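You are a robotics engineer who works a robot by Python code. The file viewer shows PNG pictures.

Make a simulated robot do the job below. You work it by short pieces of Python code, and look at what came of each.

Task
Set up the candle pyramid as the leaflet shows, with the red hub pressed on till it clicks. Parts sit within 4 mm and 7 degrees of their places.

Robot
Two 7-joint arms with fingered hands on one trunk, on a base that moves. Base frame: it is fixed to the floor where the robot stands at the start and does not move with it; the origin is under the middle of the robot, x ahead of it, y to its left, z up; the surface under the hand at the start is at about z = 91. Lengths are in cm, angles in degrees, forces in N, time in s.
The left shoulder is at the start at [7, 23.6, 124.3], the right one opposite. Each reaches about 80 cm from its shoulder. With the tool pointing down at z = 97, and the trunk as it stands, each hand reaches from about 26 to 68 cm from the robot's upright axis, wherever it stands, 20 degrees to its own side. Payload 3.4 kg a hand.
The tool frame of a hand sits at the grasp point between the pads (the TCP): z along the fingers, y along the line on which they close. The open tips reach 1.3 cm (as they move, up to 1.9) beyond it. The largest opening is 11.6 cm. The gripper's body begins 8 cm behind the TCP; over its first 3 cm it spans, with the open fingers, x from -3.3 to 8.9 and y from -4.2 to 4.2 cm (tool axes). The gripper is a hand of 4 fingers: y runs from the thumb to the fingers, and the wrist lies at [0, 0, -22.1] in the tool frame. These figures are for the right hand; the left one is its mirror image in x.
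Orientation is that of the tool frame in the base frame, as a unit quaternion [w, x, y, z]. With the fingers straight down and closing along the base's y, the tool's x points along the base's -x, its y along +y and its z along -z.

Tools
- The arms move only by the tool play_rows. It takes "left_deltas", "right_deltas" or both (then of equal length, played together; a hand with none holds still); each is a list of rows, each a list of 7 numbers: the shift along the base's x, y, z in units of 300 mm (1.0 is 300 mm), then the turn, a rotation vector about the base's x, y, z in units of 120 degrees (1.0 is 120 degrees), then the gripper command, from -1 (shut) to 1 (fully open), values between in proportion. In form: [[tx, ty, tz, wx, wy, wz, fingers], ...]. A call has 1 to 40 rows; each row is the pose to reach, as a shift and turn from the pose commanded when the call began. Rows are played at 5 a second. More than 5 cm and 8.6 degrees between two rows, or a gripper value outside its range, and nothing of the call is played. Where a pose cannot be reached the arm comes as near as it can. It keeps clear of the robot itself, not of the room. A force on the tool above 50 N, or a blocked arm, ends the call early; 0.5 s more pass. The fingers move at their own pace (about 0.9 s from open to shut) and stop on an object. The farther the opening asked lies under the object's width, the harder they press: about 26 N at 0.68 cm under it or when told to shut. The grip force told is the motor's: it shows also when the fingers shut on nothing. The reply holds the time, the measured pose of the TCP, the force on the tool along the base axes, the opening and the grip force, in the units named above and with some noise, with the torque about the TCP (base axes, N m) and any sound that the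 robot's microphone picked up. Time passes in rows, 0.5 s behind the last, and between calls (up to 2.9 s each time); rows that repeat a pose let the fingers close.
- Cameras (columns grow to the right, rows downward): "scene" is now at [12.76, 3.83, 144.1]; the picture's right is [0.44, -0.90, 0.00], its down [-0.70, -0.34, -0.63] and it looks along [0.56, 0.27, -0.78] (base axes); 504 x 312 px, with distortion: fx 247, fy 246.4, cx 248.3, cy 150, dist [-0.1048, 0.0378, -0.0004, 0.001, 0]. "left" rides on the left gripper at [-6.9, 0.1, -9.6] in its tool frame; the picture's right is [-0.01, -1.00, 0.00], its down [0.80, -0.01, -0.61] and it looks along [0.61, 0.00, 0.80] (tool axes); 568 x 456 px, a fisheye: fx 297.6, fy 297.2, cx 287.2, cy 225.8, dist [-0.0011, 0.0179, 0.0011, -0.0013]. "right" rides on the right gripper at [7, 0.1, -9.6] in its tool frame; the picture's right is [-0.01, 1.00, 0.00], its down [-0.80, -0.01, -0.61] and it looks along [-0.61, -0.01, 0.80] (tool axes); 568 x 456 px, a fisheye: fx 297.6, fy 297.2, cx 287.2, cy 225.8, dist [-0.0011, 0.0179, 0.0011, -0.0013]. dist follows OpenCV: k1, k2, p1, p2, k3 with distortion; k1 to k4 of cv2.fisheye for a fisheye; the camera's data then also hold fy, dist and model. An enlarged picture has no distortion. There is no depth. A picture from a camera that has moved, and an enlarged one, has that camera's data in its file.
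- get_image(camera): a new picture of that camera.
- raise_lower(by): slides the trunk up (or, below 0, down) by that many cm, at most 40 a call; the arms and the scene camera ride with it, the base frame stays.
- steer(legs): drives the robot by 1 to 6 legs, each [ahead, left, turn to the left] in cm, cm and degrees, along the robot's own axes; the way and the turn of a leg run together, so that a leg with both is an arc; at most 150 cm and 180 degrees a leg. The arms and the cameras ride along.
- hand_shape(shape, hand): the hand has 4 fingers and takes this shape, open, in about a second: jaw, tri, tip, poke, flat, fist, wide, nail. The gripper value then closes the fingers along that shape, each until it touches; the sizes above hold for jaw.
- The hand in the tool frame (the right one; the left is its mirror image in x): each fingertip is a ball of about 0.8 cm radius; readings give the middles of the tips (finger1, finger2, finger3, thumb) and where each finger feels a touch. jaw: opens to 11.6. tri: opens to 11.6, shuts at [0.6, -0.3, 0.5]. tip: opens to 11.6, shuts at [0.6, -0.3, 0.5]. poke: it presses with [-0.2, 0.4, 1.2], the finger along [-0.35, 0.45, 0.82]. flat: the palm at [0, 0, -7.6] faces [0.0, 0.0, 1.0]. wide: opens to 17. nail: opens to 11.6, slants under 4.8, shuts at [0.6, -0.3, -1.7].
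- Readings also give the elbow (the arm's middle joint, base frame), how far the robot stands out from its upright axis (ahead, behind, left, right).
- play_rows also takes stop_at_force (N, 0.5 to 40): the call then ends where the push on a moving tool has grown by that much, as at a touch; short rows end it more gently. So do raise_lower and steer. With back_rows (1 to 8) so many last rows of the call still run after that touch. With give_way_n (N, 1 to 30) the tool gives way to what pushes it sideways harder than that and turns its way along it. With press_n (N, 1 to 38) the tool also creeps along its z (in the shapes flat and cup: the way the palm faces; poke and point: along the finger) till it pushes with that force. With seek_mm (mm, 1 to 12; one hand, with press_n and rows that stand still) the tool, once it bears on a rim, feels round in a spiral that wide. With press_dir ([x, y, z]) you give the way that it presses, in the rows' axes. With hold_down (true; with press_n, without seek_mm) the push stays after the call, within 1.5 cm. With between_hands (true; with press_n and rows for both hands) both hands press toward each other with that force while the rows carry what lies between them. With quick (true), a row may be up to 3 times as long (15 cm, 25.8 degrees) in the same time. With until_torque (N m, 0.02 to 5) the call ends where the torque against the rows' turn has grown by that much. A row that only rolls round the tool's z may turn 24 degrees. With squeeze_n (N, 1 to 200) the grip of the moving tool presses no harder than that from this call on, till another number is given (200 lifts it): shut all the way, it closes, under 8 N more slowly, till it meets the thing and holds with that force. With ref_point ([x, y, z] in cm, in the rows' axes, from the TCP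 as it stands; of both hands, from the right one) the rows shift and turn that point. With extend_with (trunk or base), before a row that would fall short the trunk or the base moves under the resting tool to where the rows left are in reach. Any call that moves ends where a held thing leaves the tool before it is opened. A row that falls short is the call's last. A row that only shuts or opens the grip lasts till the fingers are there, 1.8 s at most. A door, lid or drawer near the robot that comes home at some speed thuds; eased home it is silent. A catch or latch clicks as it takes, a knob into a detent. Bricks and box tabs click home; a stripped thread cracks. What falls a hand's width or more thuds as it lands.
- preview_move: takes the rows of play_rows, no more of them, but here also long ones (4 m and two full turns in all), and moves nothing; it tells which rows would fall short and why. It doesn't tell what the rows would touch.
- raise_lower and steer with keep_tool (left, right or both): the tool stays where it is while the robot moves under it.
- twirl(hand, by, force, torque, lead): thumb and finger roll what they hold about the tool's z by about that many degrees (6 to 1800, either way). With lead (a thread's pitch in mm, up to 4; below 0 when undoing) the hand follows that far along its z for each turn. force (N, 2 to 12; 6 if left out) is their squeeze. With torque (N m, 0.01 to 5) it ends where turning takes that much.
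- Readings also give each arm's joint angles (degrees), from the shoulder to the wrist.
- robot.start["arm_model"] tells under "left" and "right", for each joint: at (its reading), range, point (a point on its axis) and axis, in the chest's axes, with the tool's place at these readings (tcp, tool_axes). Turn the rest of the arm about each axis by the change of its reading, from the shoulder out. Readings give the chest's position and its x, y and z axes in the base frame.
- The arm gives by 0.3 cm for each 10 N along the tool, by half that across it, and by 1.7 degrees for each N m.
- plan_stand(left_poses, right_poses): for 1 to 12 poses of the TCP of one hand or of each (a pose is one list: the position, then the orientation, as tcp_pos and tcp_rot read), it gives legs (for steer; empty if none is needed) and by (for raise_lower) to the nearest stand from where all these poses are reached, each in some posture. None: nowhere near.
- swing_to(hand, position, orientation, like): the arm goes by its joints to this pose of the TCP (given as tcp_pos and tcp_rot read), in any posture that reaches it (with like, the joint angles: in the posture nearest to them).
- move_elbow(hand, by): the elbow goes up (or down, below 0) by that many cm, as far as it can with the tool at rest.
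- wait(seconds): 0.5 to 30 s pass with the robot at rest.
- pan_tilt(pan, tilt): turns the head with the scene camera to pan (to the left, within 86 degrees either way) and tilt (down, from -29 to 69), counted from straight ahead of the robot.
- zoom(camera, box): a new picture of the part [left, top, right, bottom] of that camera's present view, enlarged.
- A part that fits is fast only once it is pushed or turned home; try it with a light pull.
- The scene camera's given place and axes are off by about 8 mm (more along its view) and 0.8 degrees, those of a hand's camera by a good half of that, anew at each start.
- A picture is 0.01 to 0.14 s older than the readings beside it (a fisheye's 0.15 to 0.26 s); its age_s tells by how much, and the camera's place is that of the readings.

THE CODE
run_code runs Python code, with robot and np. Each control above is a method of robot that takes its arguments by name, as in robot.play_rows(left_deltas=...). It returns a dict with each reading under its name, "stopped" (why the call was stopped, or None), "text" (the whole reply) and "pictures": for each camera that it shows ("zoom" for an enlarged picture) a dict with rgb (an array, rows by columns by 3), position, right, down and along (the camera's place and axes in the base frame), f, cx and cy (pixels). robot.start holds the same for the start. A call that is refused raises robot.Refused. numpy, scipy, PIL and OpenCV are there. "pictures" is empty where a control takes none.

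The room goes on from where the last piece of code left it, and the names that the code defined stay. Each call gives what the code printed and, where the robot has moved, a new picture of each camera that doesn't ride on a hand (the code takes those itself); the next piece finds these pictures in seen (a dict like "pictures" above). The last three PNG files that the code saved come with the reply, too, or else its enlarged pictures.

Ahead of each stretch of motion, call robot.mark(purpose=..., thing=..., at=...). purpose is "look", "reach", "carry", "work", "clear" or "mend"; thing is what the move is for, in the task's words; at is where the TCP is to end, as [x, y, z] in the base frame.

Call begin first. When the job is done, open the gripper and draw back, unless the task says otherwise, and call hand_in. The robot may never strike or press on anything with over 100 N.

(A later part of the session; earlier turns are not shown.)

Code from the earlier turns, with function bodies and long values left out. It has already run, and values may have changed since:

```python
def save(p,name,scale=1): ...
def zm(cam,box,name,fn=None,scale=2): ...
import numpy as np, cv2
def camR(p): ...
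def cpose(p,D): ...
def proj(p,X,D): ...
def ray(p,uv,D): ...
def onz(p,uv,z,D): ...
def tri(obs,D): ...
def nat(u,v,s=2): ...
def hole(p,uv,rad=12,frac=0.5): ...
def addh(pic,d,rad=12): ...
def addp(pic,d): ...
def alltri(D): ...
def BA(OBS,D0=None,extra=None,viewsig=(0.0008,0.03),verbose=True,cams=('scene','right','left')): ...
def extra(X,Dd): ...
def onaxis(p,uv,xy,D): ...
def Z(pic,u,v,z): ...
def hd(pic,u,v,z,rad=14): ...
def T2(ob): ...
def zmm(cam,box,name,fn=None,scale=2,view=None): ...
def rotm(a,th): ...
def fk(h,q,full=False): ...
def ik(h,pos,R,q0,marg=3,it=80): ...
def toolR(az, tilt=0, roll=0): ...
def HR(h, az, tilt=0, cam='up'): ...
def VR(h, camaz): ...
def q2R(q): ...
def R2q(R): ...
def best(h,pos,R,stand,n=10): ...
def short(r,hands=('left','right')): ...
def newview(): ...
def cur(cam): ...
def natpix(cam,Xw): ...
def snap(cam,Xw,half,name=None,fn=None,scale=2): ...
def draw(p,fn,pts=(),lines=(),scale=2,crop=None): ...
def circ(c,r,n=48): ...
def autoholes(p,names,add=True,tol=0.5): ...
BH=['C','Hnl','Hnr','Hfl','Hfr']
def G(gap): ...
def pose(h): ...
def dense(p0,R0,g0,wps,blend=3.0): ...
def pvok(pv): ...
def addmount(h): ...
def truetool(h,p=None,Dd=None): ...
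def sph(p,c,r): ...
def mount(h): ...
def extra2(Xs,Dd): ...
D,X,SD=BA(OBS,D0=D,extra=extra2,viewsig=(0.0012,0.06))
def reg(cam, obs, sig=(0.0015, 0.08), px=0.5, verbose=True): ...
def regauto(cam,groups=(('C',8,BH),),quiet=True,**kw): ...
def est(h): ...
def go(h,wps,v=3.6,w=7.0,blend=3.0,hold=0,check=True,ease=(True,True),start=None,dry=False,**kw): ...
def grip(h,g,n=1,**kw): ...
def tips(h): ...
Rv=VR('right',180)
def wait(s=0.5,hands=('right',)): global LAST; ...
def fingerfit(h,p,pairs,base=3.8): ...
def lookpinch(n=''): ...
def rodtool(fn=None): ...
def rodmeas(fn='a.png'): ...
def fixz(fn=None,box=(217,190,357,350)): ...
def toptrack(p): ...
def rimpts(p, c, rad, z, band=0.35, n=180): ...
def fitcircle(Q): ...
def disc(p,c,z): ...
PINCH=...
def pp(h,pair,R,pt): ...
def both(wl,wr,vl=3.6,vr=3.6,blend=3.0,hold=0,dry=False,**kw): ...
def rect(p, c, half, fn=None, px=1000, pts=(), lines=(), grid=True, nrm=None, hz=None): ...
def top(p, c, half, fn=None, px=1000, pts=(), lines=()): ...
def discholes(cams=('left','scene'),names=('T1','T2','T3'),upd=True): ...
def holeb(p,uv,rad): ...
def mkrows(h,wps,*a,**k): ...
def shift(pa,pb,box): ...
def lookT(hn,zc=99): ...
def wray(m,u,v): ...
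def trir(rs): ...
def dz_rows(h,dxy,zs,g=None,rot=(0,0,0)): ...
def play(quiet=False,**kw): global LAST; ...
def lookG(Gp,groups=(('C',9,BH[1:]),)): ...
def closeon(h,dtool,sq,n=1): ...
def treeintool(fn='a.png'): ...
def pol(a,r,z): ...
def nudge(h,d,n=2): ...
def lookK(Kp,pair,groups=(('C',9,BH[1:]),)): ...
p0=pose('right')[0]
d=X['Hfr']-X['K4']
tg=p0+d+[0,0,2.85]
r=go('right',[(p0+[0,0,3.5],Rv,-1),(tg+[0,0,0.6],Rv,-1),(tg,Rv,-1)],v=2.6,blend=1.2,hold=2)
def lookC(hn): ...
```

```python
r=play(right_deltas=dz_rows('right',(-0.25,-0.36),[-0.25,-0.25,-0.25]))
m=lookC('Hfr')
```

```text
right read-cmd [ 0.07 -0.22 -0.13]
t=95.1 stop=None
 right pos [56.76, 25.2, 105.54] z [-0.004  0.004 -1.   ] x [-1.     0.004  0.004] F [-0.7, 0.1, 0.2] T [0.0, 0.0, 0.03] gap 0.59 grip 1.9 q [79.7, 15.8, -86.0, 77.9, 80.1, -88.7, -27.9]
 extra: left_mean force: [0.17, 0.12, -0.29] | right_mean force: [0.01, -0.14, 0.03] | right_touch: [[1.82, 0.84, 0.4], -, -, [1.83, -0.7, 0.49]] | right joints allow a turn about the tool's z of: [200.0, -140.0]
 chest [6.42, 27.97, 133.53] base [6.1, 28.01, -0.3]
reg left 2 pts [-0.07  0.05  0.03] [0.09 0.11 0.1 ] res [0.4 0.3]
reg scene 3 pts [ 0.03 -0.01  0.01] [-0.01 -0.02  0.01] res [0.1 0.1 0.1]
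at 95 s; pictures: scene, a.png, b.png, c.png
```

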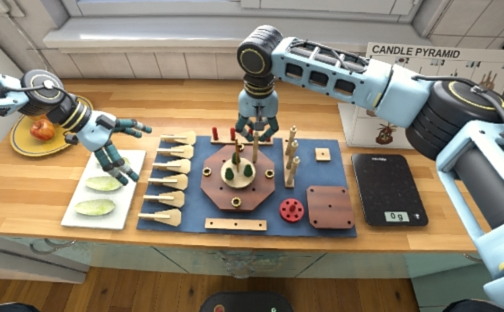

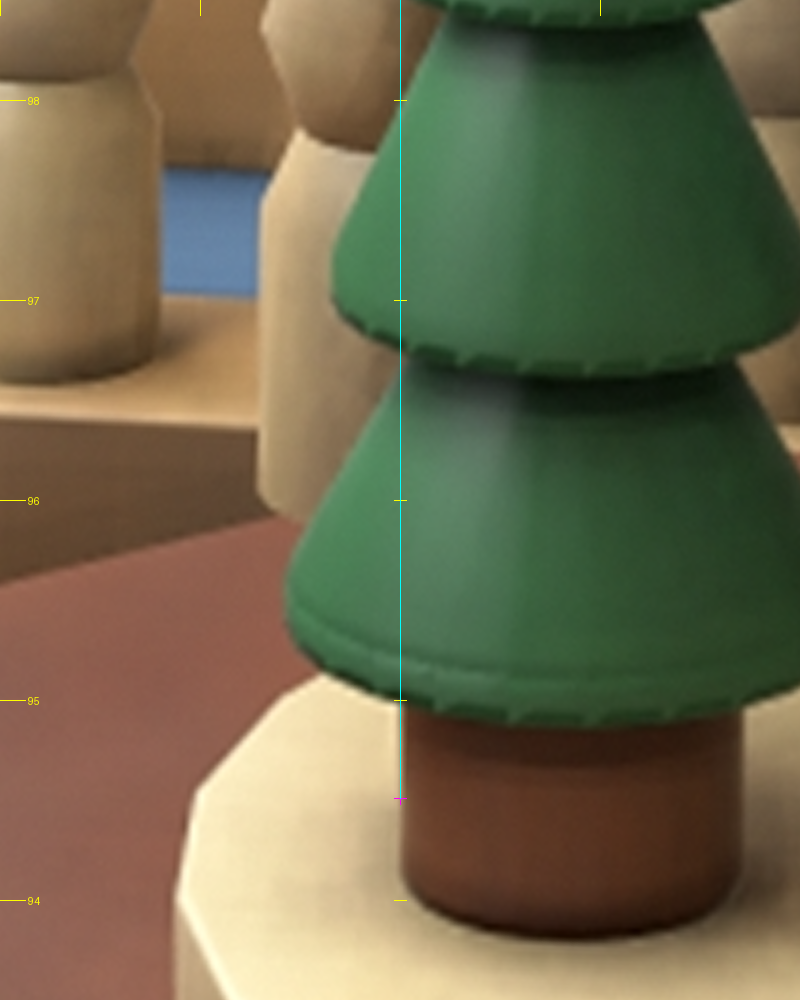

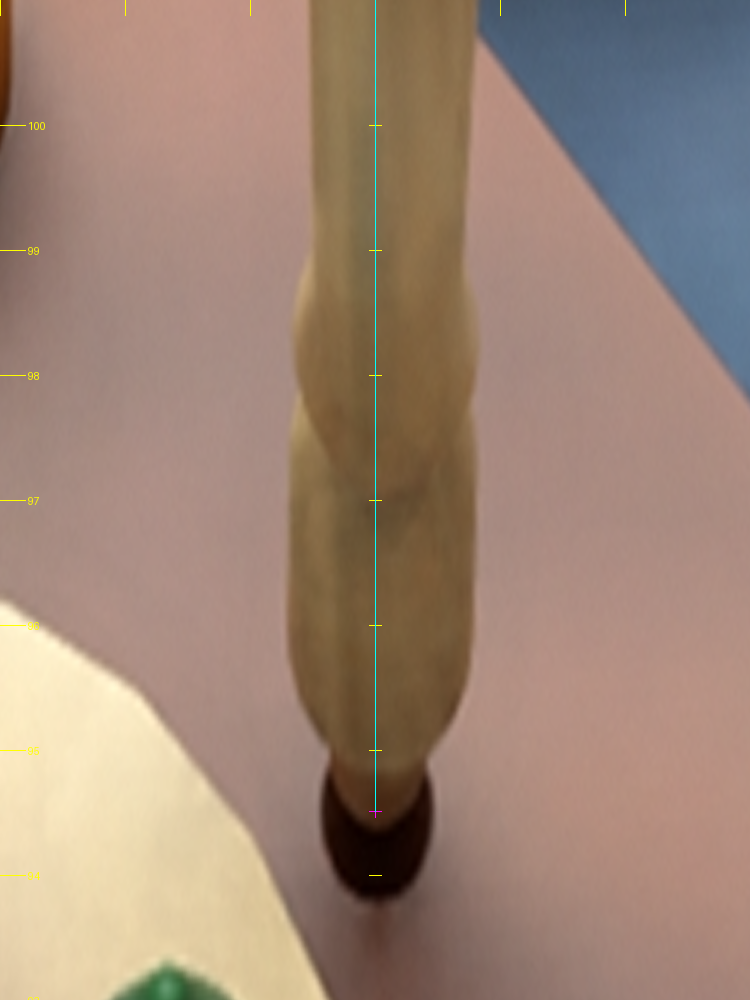

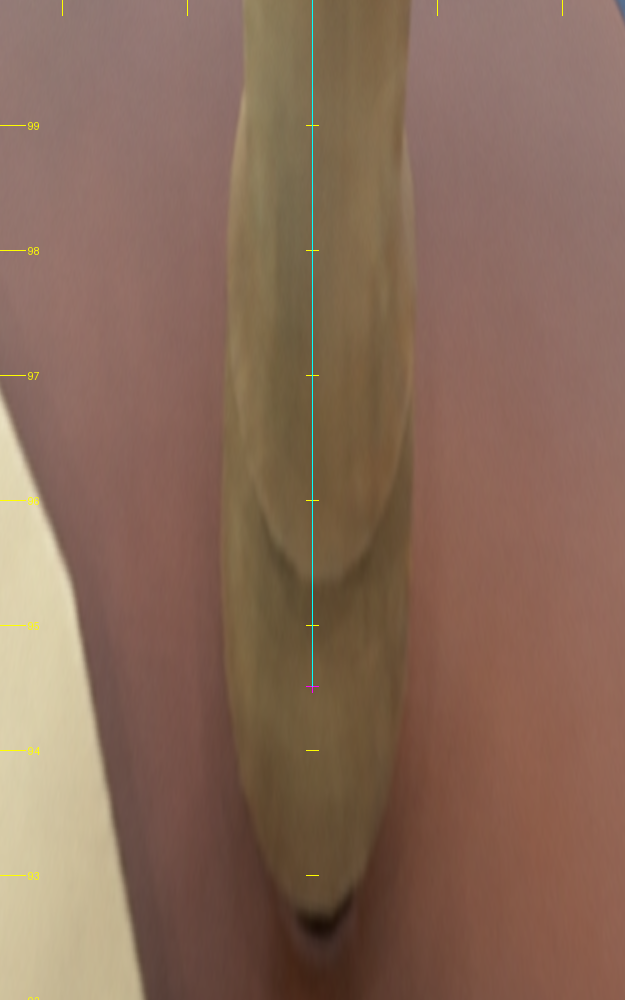

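```python
r=play(right_deltas=dz_rows('right',(0,0),[-0.4,-0.8,-1.2,-1.5,-1.5]))
m=lookC('Hfr')
```

```text
right read-cmd [ 0.07 -0.11 -0.06]
t=96.4 stop=None
 right pos [56.76, 25.31, 104.11] z [-0.004  0.004 -1.   ] x [-1.     0.004  0.004] F [0.1, 0.3, 0.4] T [-0.01, 0.0, 0.0] gap 0.59 grip 2.2 q [78.2, 15.6, -86.7, 77.3, 79.0, -87.3, -28.2]
 extra: right_touch: [[1.76, 0.77, 0.39], -, -, [1.92, -0.7, 0.49]] | right joints allow a turn about the tool's z of: [200.0, -140.0]
 chest [6.42, 28.0, 133.53] base [6.1, 28.01, -0.3]
reg left 2 pts [-0.08  0.05  0.03] [0.09 0.12 0.1 ] res [0.4 0.4]
reg scene 3 pts [ 0.03 -0.01  0.01] [-0.01 -0.02  0.01] res [0.1 0.  0.1]
at 96 s; pictures: scene, a.png, b.png, c.png
```

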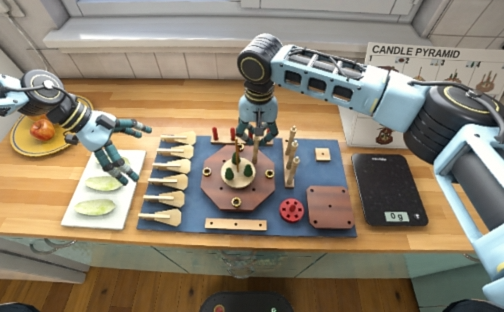

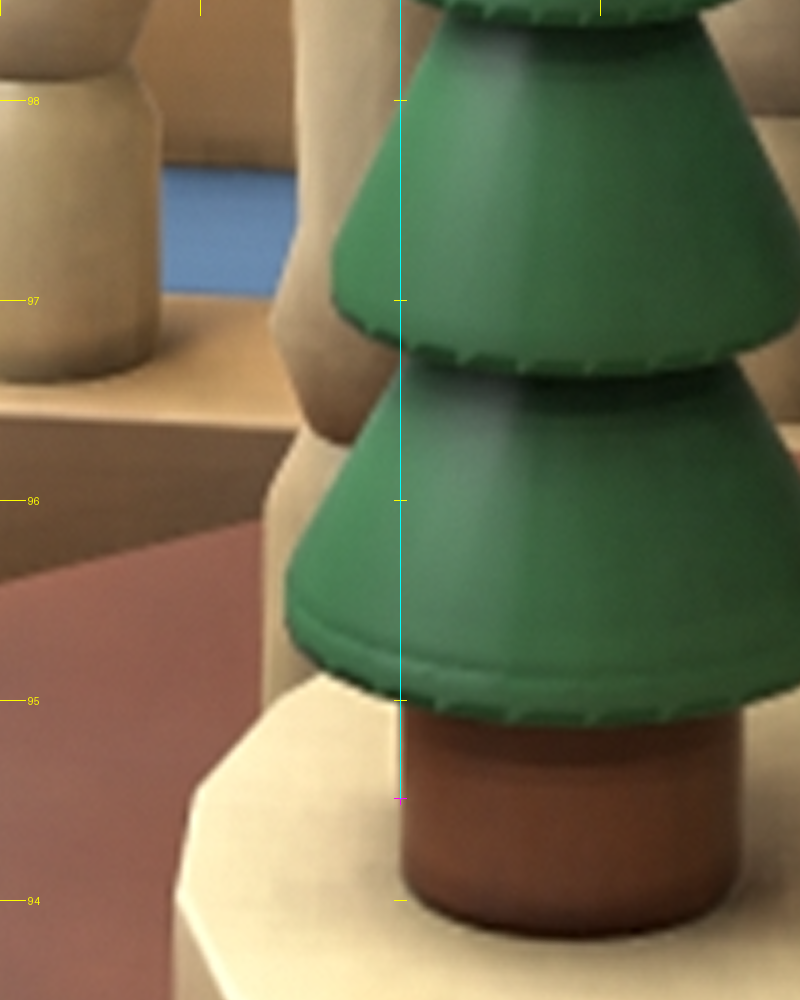

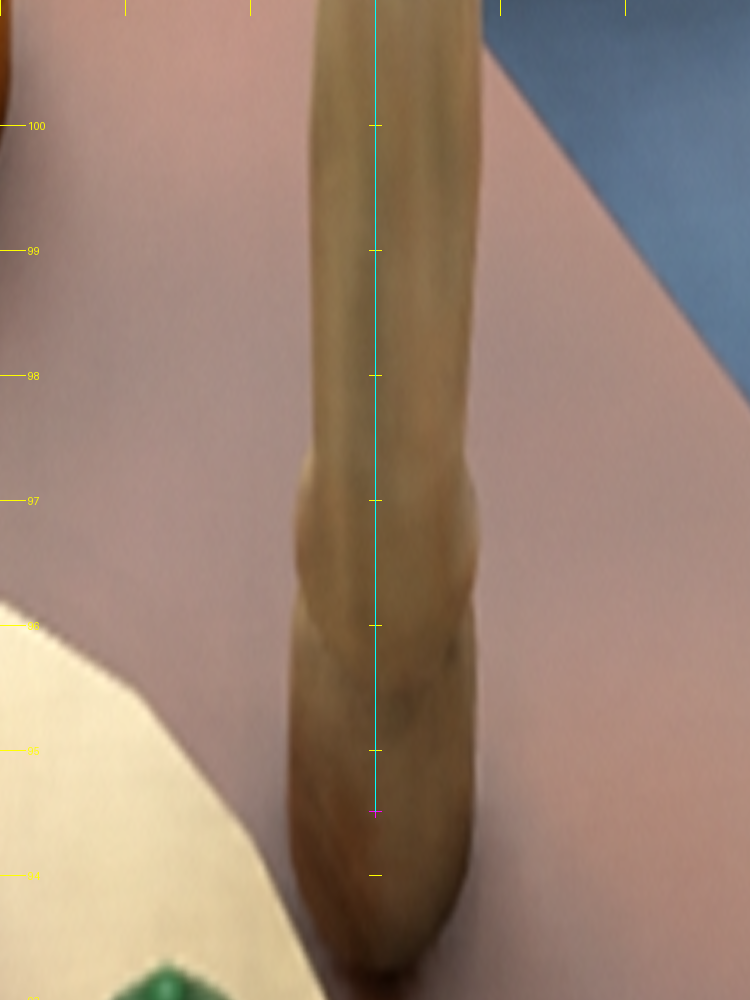

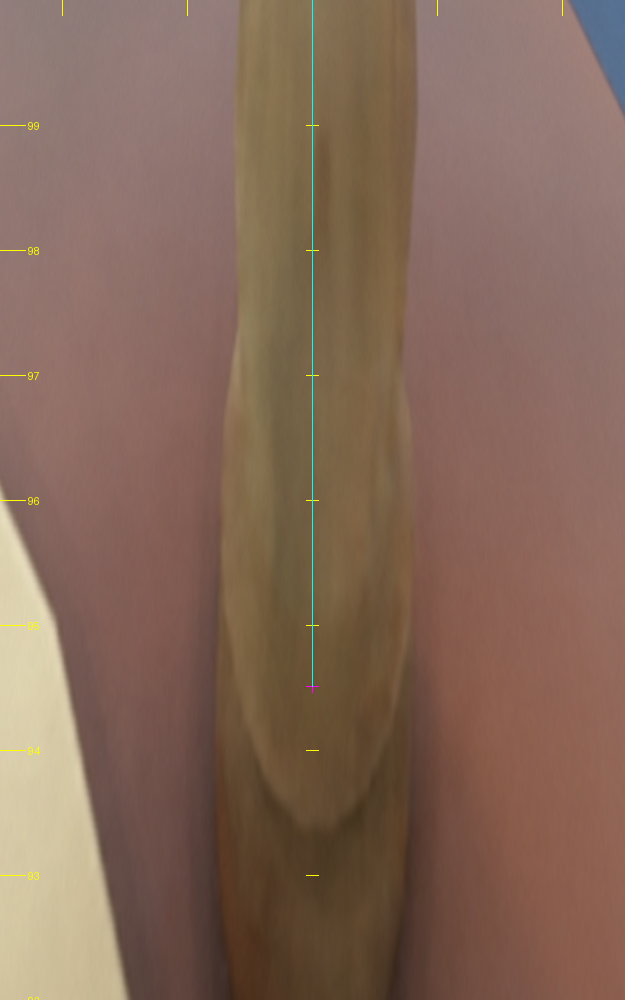

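```python
g=G(2.85)
p0=pose('right')[0]
off=np.array([0.08,0.03,-0.09])
tg=pp('right','f',Rv,[X['K1'][0],X['K1'][1],102.62])+off
robot.mark(purpose="clear", thing="column", at=(p0+[0,0,5]).round(1).tolist())
grip('right',g,n=1)
robot.mark(purpose="reach", thing="column", at=tg.round(1).tolist())
r=go('right',[(p0+[0,0,5.6],Rv,g),([tg[0],tg[1],109.0],Rv,g),(tg,Rv,g)],v=3.0,blend=1.5,hold=2)
m=lookK(X['K1'],'f')
```

```text
right read-cmd [ 0.08 -0.11 -0.07]
t=97.6 stop=None
 right pos [56.77, 25.31, 104.1] z [-0.004  0.004 -1.   ] x [-1.     0.004  0.004] F [0.3, 0.4, 0.1] T [-0.03, -0.01, -0.03] gap 2.85 grip 0.1 q [78.2, 15.6, -86.7, 77.3, 79.0, -87.3, -28.2]
 extra: left_mean force: [-0.21, 0.05, 0.0] | right_mean force: [-0.02, 0.04, 0.25] | right joints allow a turn about the tool's z of: [200.0, -140.0]
 chest [6.42, 28.0, 133.52] base [6.1, 28.01, -0.3]
  right read-cmd [ 0.03 -0.05 -0.06]
t=100.3 stop=None
 right pos [47.42, 16.27, 102.96] z [-0.002 -0.004 -1.   ] x [-1.    -0.004  0.002] F [-0.3, 0.3, -0.6] T [0.02, 0.0, 0.02] gap 2.87 grip 0.0 q [74.4, 41.2, -87.5, 112.3, 76.0, -87.5, -19.1]
 extra: left_mean force: [-0.19, -0.1, -0.06] | right_mean force: [0.07, 0.14, -0.19] | right joints allow a turn about the tool's z of: [200.0, -150.0]
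 chest [6.47, 27.98, 133.1] base [6.1, 28.01, -0.3]
reg right 2 pts [ 0.    0.04 -0.  ] [ 0.07  0.01 -0.04] res [0.1 0.2]
tool [ 47.42   16.21  102.963] column in tool [-1.861 -0.033  0.345] want [-1.89  0.    0.42]
reg left 2 pts [-0.07  0.05  0.03] [0.09 0.1  0.1 ] res [0.4 0.4]
at 100 s; pictures: scene, a.png, b.png
```

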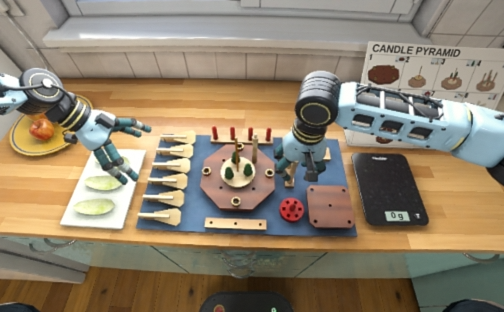

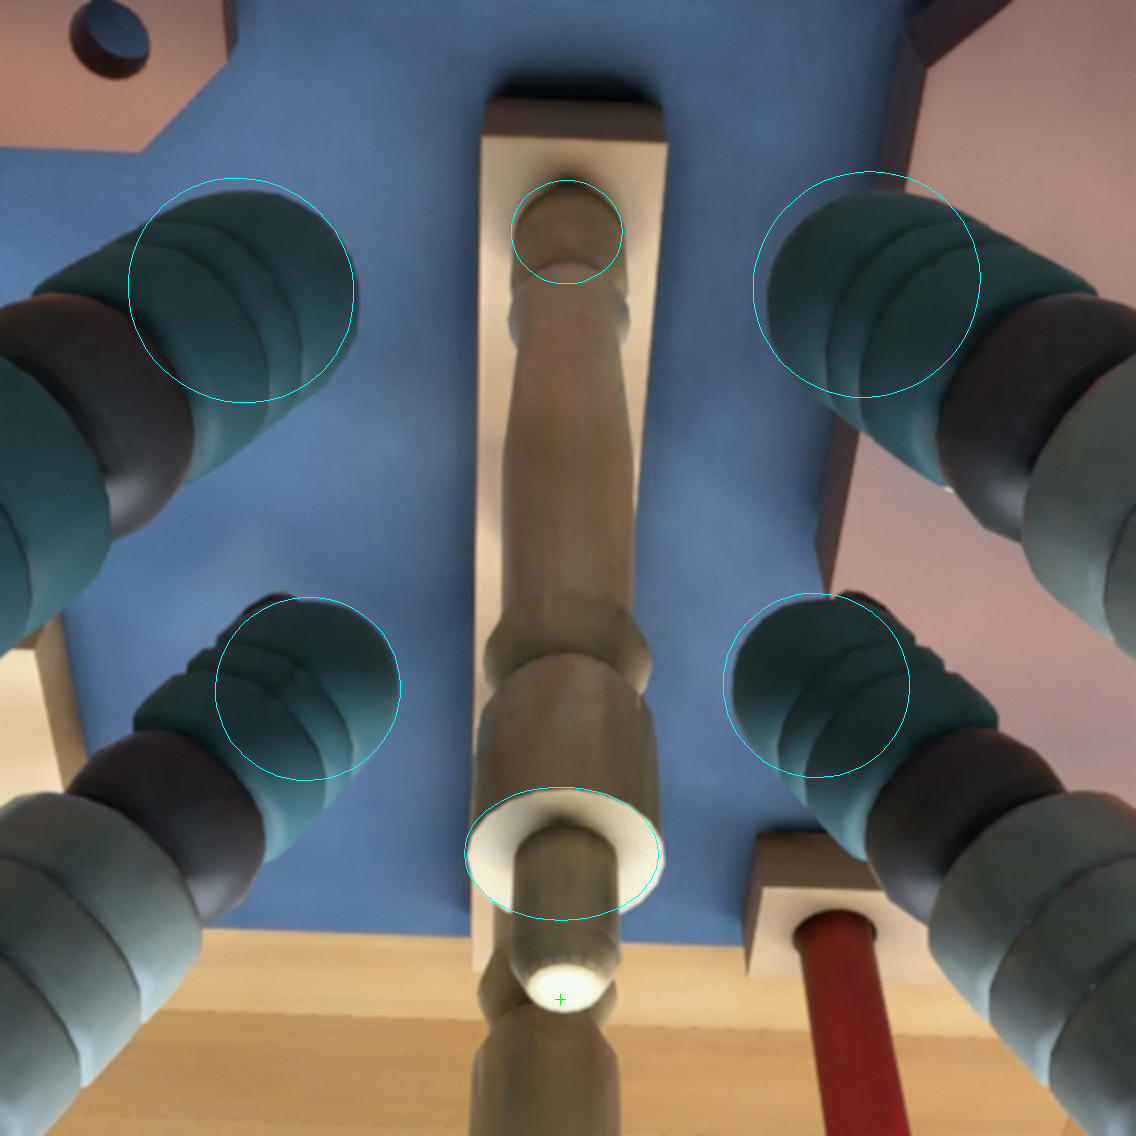

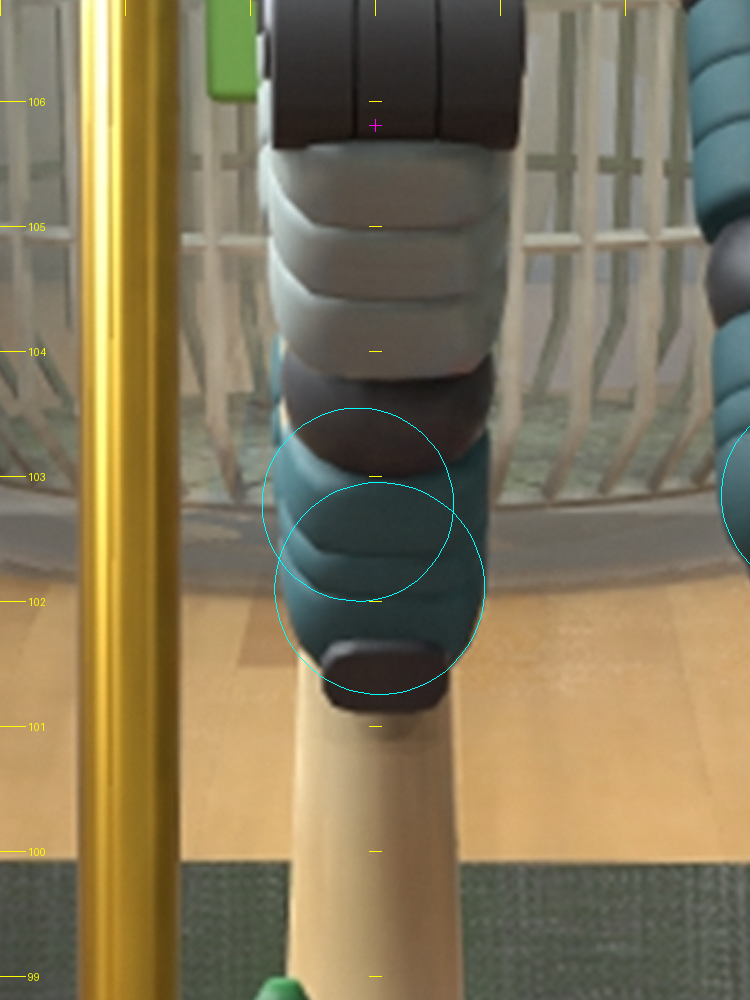

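```python
r=closeon('right',(0,0,0),2.5)
p0=pose('right')[0]; d=X['Hnr']-X['K1']; d[2]=0
tg=p0+d+[0,-0.12,2.8]
robot.mark(purpose="carry", thing="column", at=(p0+d+[0,0,1.15]).round(1).tolist())
r=go('right',[(p0+[0,0,3.5],Rv,-1),(tg+[0,0,0.6],Rv,-1),(tg,Rv,-1)],v=2.6,blend=1.2,hold=2)
m=lookC('Hnr')
```

```text
right read-cmd [ 0.04 -0.03 -0.05]
t=102.0 stop=None
 right pos [47.43, 16.29, 102.97] z [-0.002 -0.004 -1.   ] x [-1.    -0.004  0.002] F [-0.3, 0.5, 0.1] T [0.02, 0.0, 0.06] gap 0.08 grip 2.6 q [74.4, 41.2, -87.4, 112.3, 76.1, -87.5, -19.1]
 extra: left_mean force: [0.22, -0.01, -0.12] | right_mean force: [-0.01, 0.16, 0.08] | right_touch: [-, [-1.89, 0.55, 0.5], [-1.74, -0.92, 0.46], -] | right joints allow a turn about the tool's z of: [200.0, -150.0]
 chest [6.49, 28.0, 133.09] base [6.1, 28.01, -0.3]
[[1.95, 0.77, 0.49], [-1.88, 1.3, 0.38], [-1.87, -1.43, 0.45], [1.89, -0.51, 0.46]]
  right read-cmd [ 0.17 -0.1  -0.25]
t=104.2 stop=None
 right pos [45.03, 25.84, 105.57] z [-0.     0.004 -1.   ] x [-1.    -0.002 -0.   ] F [-0.7, 0.1, -0.6] T [0.01, 0.04, 0.0] gap 0.03 grip 1.7 q [76.6, 24.1, -86.5, 108.2, 77.7, -91.6, -6.7]
 extra: left_mean force: [-0.04, -0.28, -0.12] | right_mean force: [0.06, 0.31, 0.18] | right_touch: [-, [-1.93, 0.62, 0.52], [-1.88, -0.95, 0.48], -] | right joints allow a turn about the tool's z of: [190.0, -160.0]
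 chest [6.26, 28.05, 133.37] base [6.1, 28.01, -0.3]
reg left 2 pts [-0.08  0.05  0.03] [0.09 0.13 0.13] res [0.5 0.4]
reg scene 2 pts [ 0.03 -0.01  0.  ] [-0.01 -0.02  0.01] res [0.1 0.1]
at 104 s; pictures: scene, a.png, b.png, c.png
```

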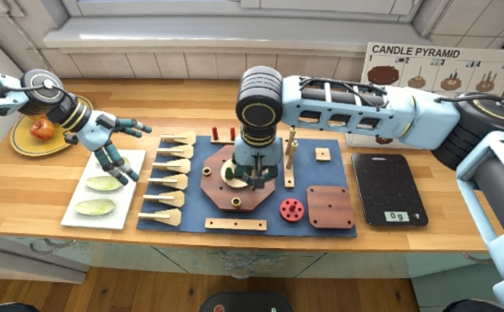

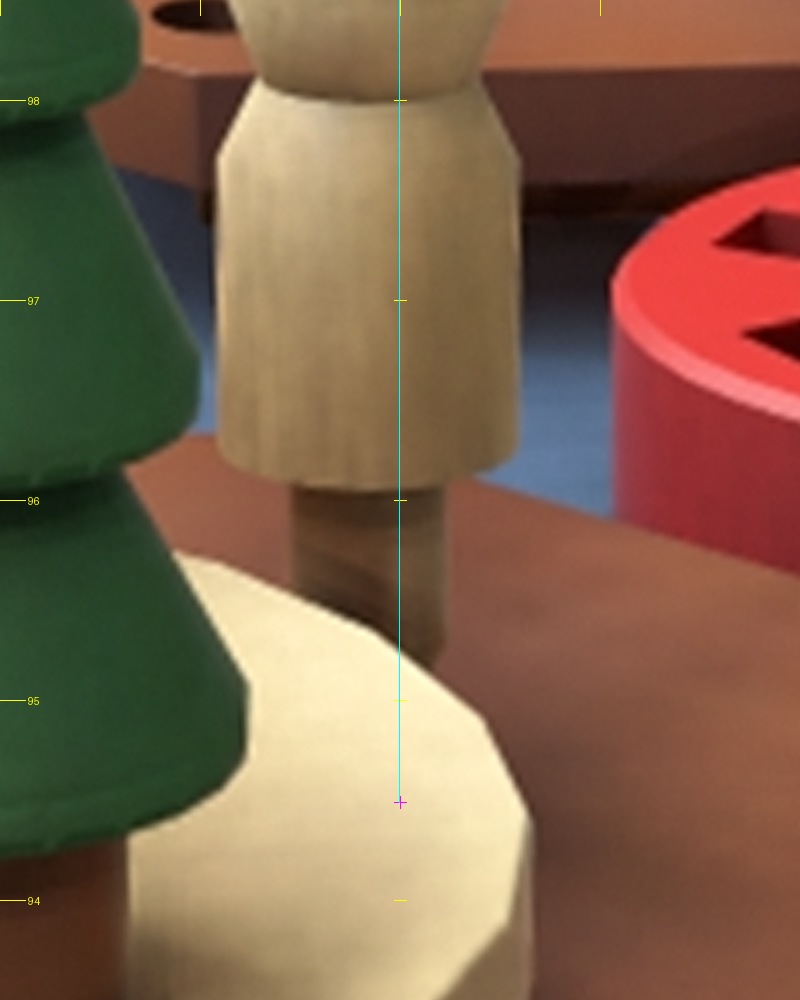

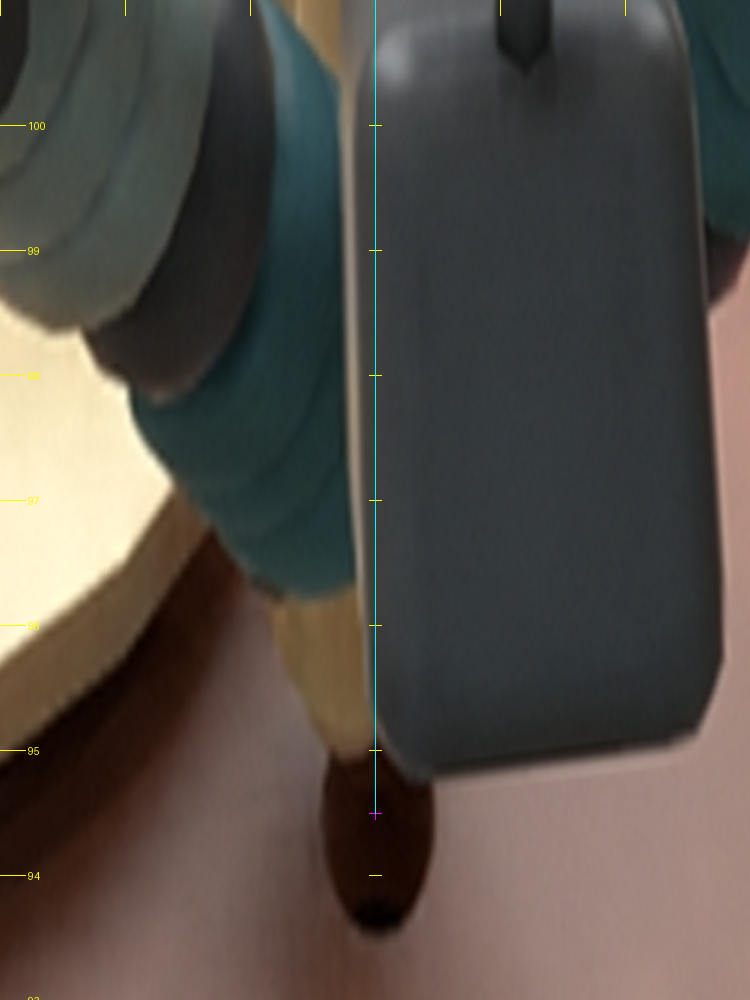

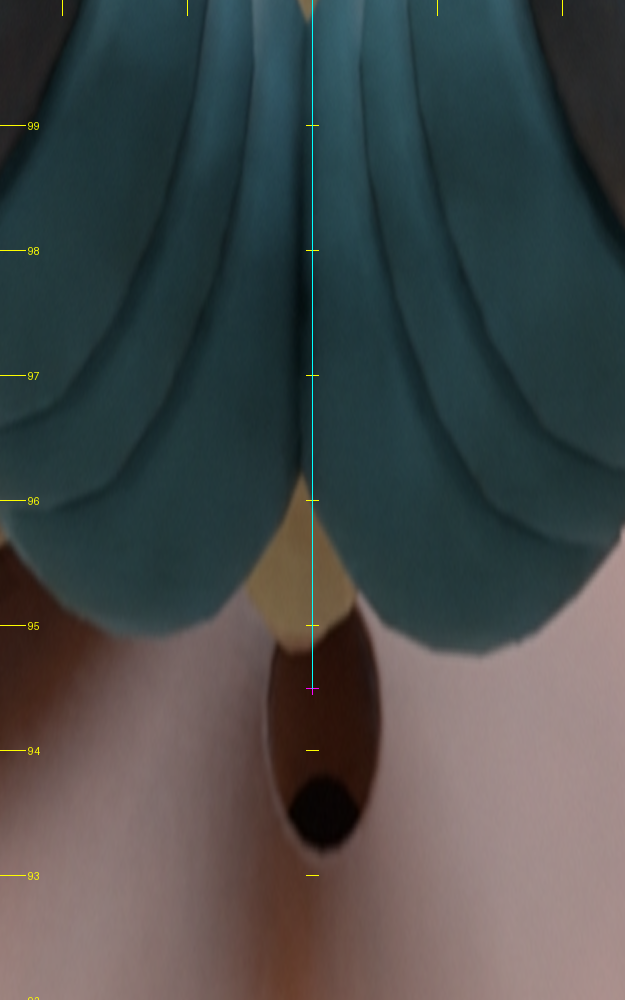

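```python
r=play(right_deltas=dz_rows('right',(-0.12,-0.13),[-0.35,-0.35,-0.35]))
m=lookC('Hnr')
```

```text
right read-cmd [ 0.12 -0.14 -0.13]
t=105.2 stop=None
 right pos [44.86, 25.67, 105.34] z [-0.     0.004 -1.   ] x [-1.    -0.002 -0.   ] F [-1.0, -0.1, -0.8] T [-0.02, 0.05, 0.0] gap 0.03 grip 2.0 q [76.3, 24.5, -86.8, 108.6, 77.3, -91.3, -6.6]
 extra: left_mean force: [-0.38, -0.13, 0.14] | right_mean force: [0.07, -0.19, -0.54] | right_touch: [-, [-1.98, 0.61, 0.48], [-1.8, -0.93, 0.41], -] | right joints allow a turn about the tool's z of: [190.0, -160.0]
 chest [6.27, 28.07, 133.37] base [6.1, 28.01, -0.3]
reg left 2 pts [-0.08  0.05  0.03] [0.09 0.11 0.1 ] res [0.4 0.4]
reg scene 2 pts [ 0.02 -0.01  0.  ] [-0.01 -0.02  0.01] res [0.1 0.1]
at 105 s; pictures: scene, a.png, b.png, c.png
```

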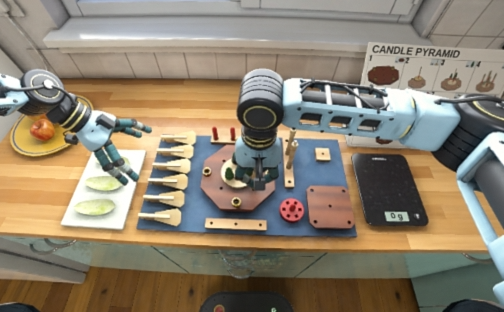

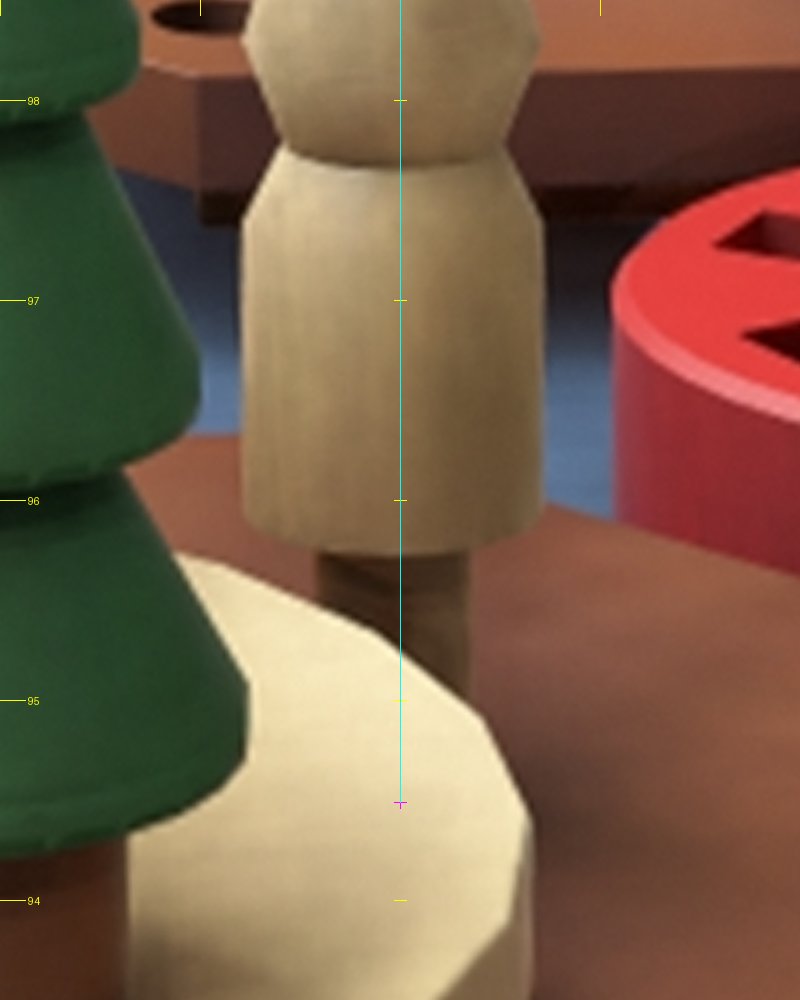

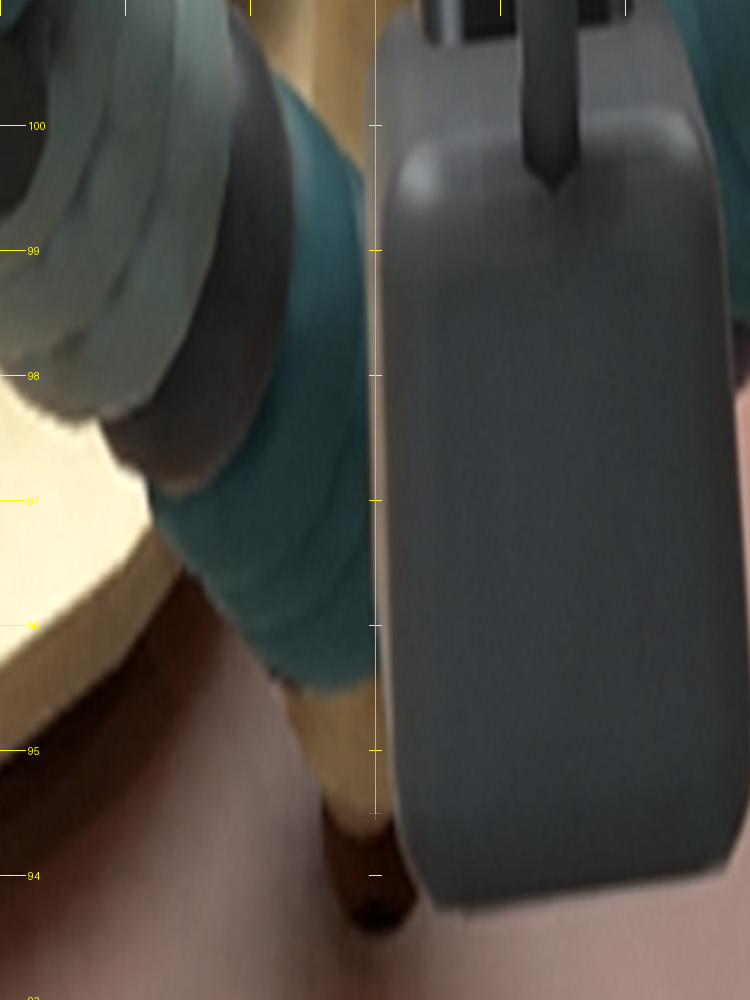

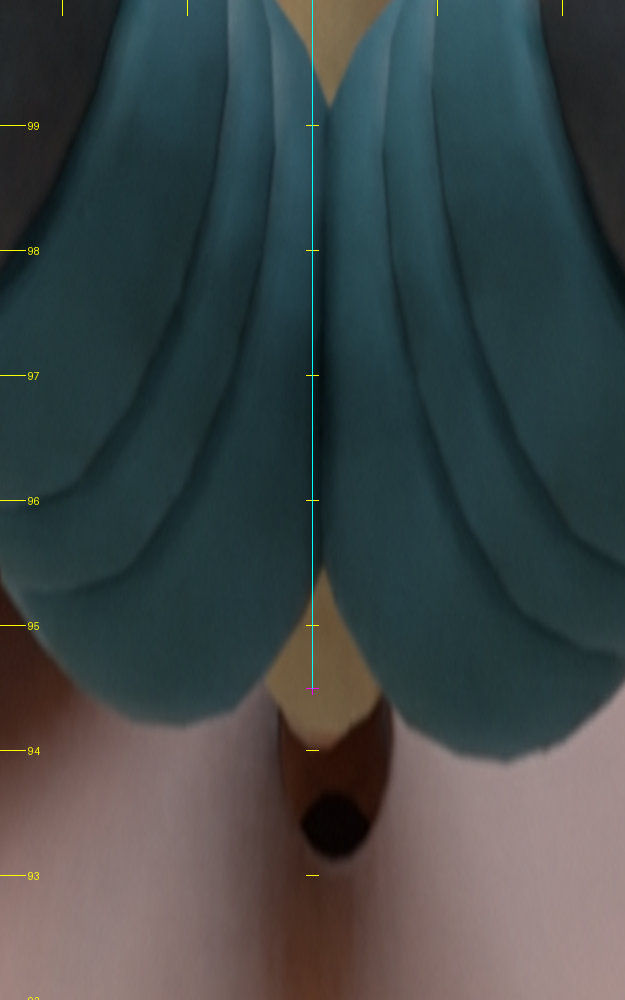

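```python
r=play(right_deltas=dz_rows('right',(-0.02,-0.04),[-0.4,-0.8,-1.2,-1.45,-1.45]))
m=lookC('Hnr')
import os
os.remove('c.png')
```

```text
right read-cmd [ 0.05 -0.17 -0.14]
t=106.4 stop=None
 right pos [44.77, 25.6, 103.88] z [-0.     0.004 -1.   ] x [-1.    -0.004 -0.   ] F [0.3, -0.6, 0.6] T [-0.01, -0.04, -0.01] gap 0.03 grip 2.1 q [74.9, 24.5, -88.0, 107.9, 75.6, -89.9, -7.0]
 extra: right_touch: [-, [-1.88, 0.63, 0.5], [-1.85, -0.81, 0.54], -] | right joints allow a turn about the tool's z of: [190.0, -160.0]
 chest [6.27, 28.07, 133.37] base [6.1, 28.01, -0.3]
reg left 2 pts [-0.07  0.05  0.03] [0.09 0.11 0.1 ] res [0.4 0.4]
reg scene 2 pts [ 0.03 -0.01  0.01] [-0.01 -0.02  0.01] res [0.1 0.1]
at 106 s; pictures: scene, a.png, b.png
```

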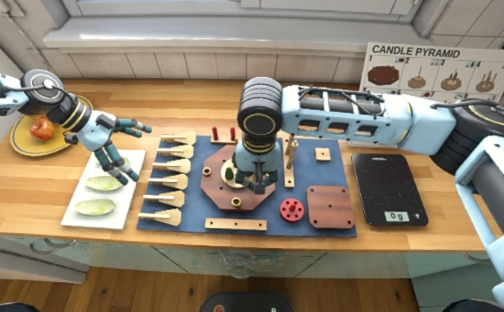

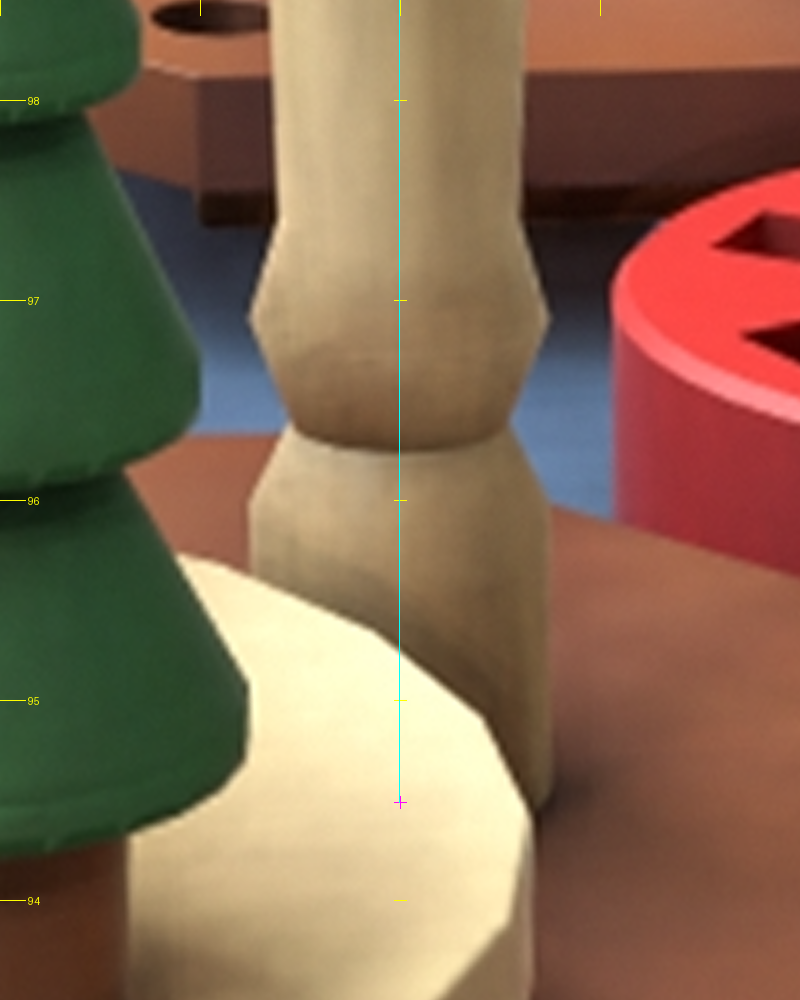

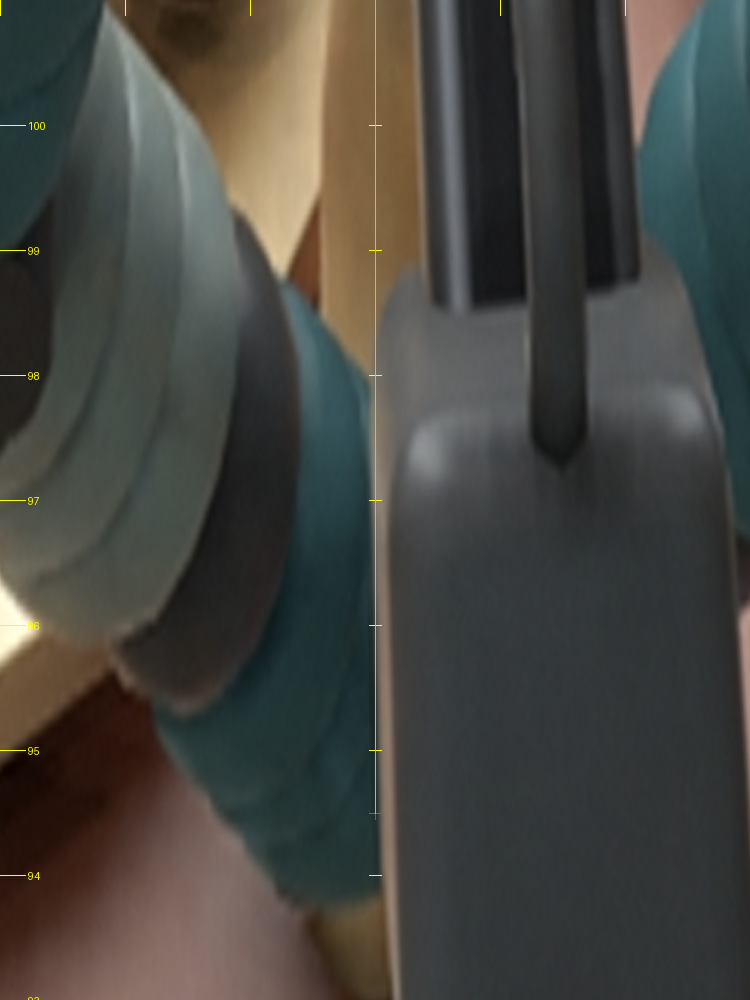

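```python
p0=pose('right')[0]
PINCH['right','n']=np.array([1.90,0,0.42])
off=np.array([0.04,0.03,-0.06])
tg=pp('right','n',Rv,[X['K3'][0],X['K3'][1],102.62])+off
robot.mark(purpose="clear", thing="column", at=(p0+[0,0,5]).round(1).tolist())
grip('right',g,n=1)
robot.mark(purpose="reach", thing="column", at=tg.round(1).tolist())
r=go('right',[(p0+[0,0,5.8],Rv,g),([tg[0],tg[1],109.2],Rv,g),(tg,Rv,g)],v=3.0,blend=1.5,hold=2)
m=lookK(X['K3'],'n')
```

```text
right read-cmd [ 0.05 -0.17 -0.17]
t=107.4 stop=None
 right pos [44.77, 25.6, 103.85] z [-0.     0.004 -1.   ] x [-1.    -0.004 -0.   ] F [-0.5, 0.5, -0.7] T [-0.01, 0.01, -0.01] gap 2.77 grip 0.1 q [74.9, 24.4, -88.0, 107.9, 75.6, -89.9, -7.0]
 extra: left_mean force: [-0.02, 0.02, -0.11] | right_mean force: [0.16, 0.01, 0.36] | right joints allow a turn about the tool's z of: [190.0, -160.0]
 chest [6.26, 28.07, 133.37] base [6.1, 28.01, -0.3]
  right read-cmd [ 0.12 -0.   -0.19]
t=110.8 stop=None
 right pos [60.47, 15.96, 102.96] z [-0.    -0.002 -1.   ] x [-1.     0.002 -0.   ] F [-0.5, -0.1, 0.0] T [-0.01, -0.04, -0.02] gap 2.82 grip 0.1 q [77.7, 26.7, -85.7, 76.0, 79.5, -86.0, -40.5]
 extra: left_mean force: [0.03, 0.09, -0.19] | right_mean force: [0.22, -0.13, -0.17] | right joints allow a turn about the tool's z of: [240.0, -130.0]
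 chest [6.41, 28.08, 133.16] base [6.1, 28.01, -0.3]
reg right no points
tool [ 60.597  15.816 102.91 ] column in tool [ 2.137 -0.067  0.284] want [1.9  0.   0.42]
reg left 2 pts [-0.08  0.06  0.03] [0.1  0.11 0.11] res [0.4 0.4]
at 111 s; pictures: scene, a.png, b.png
```

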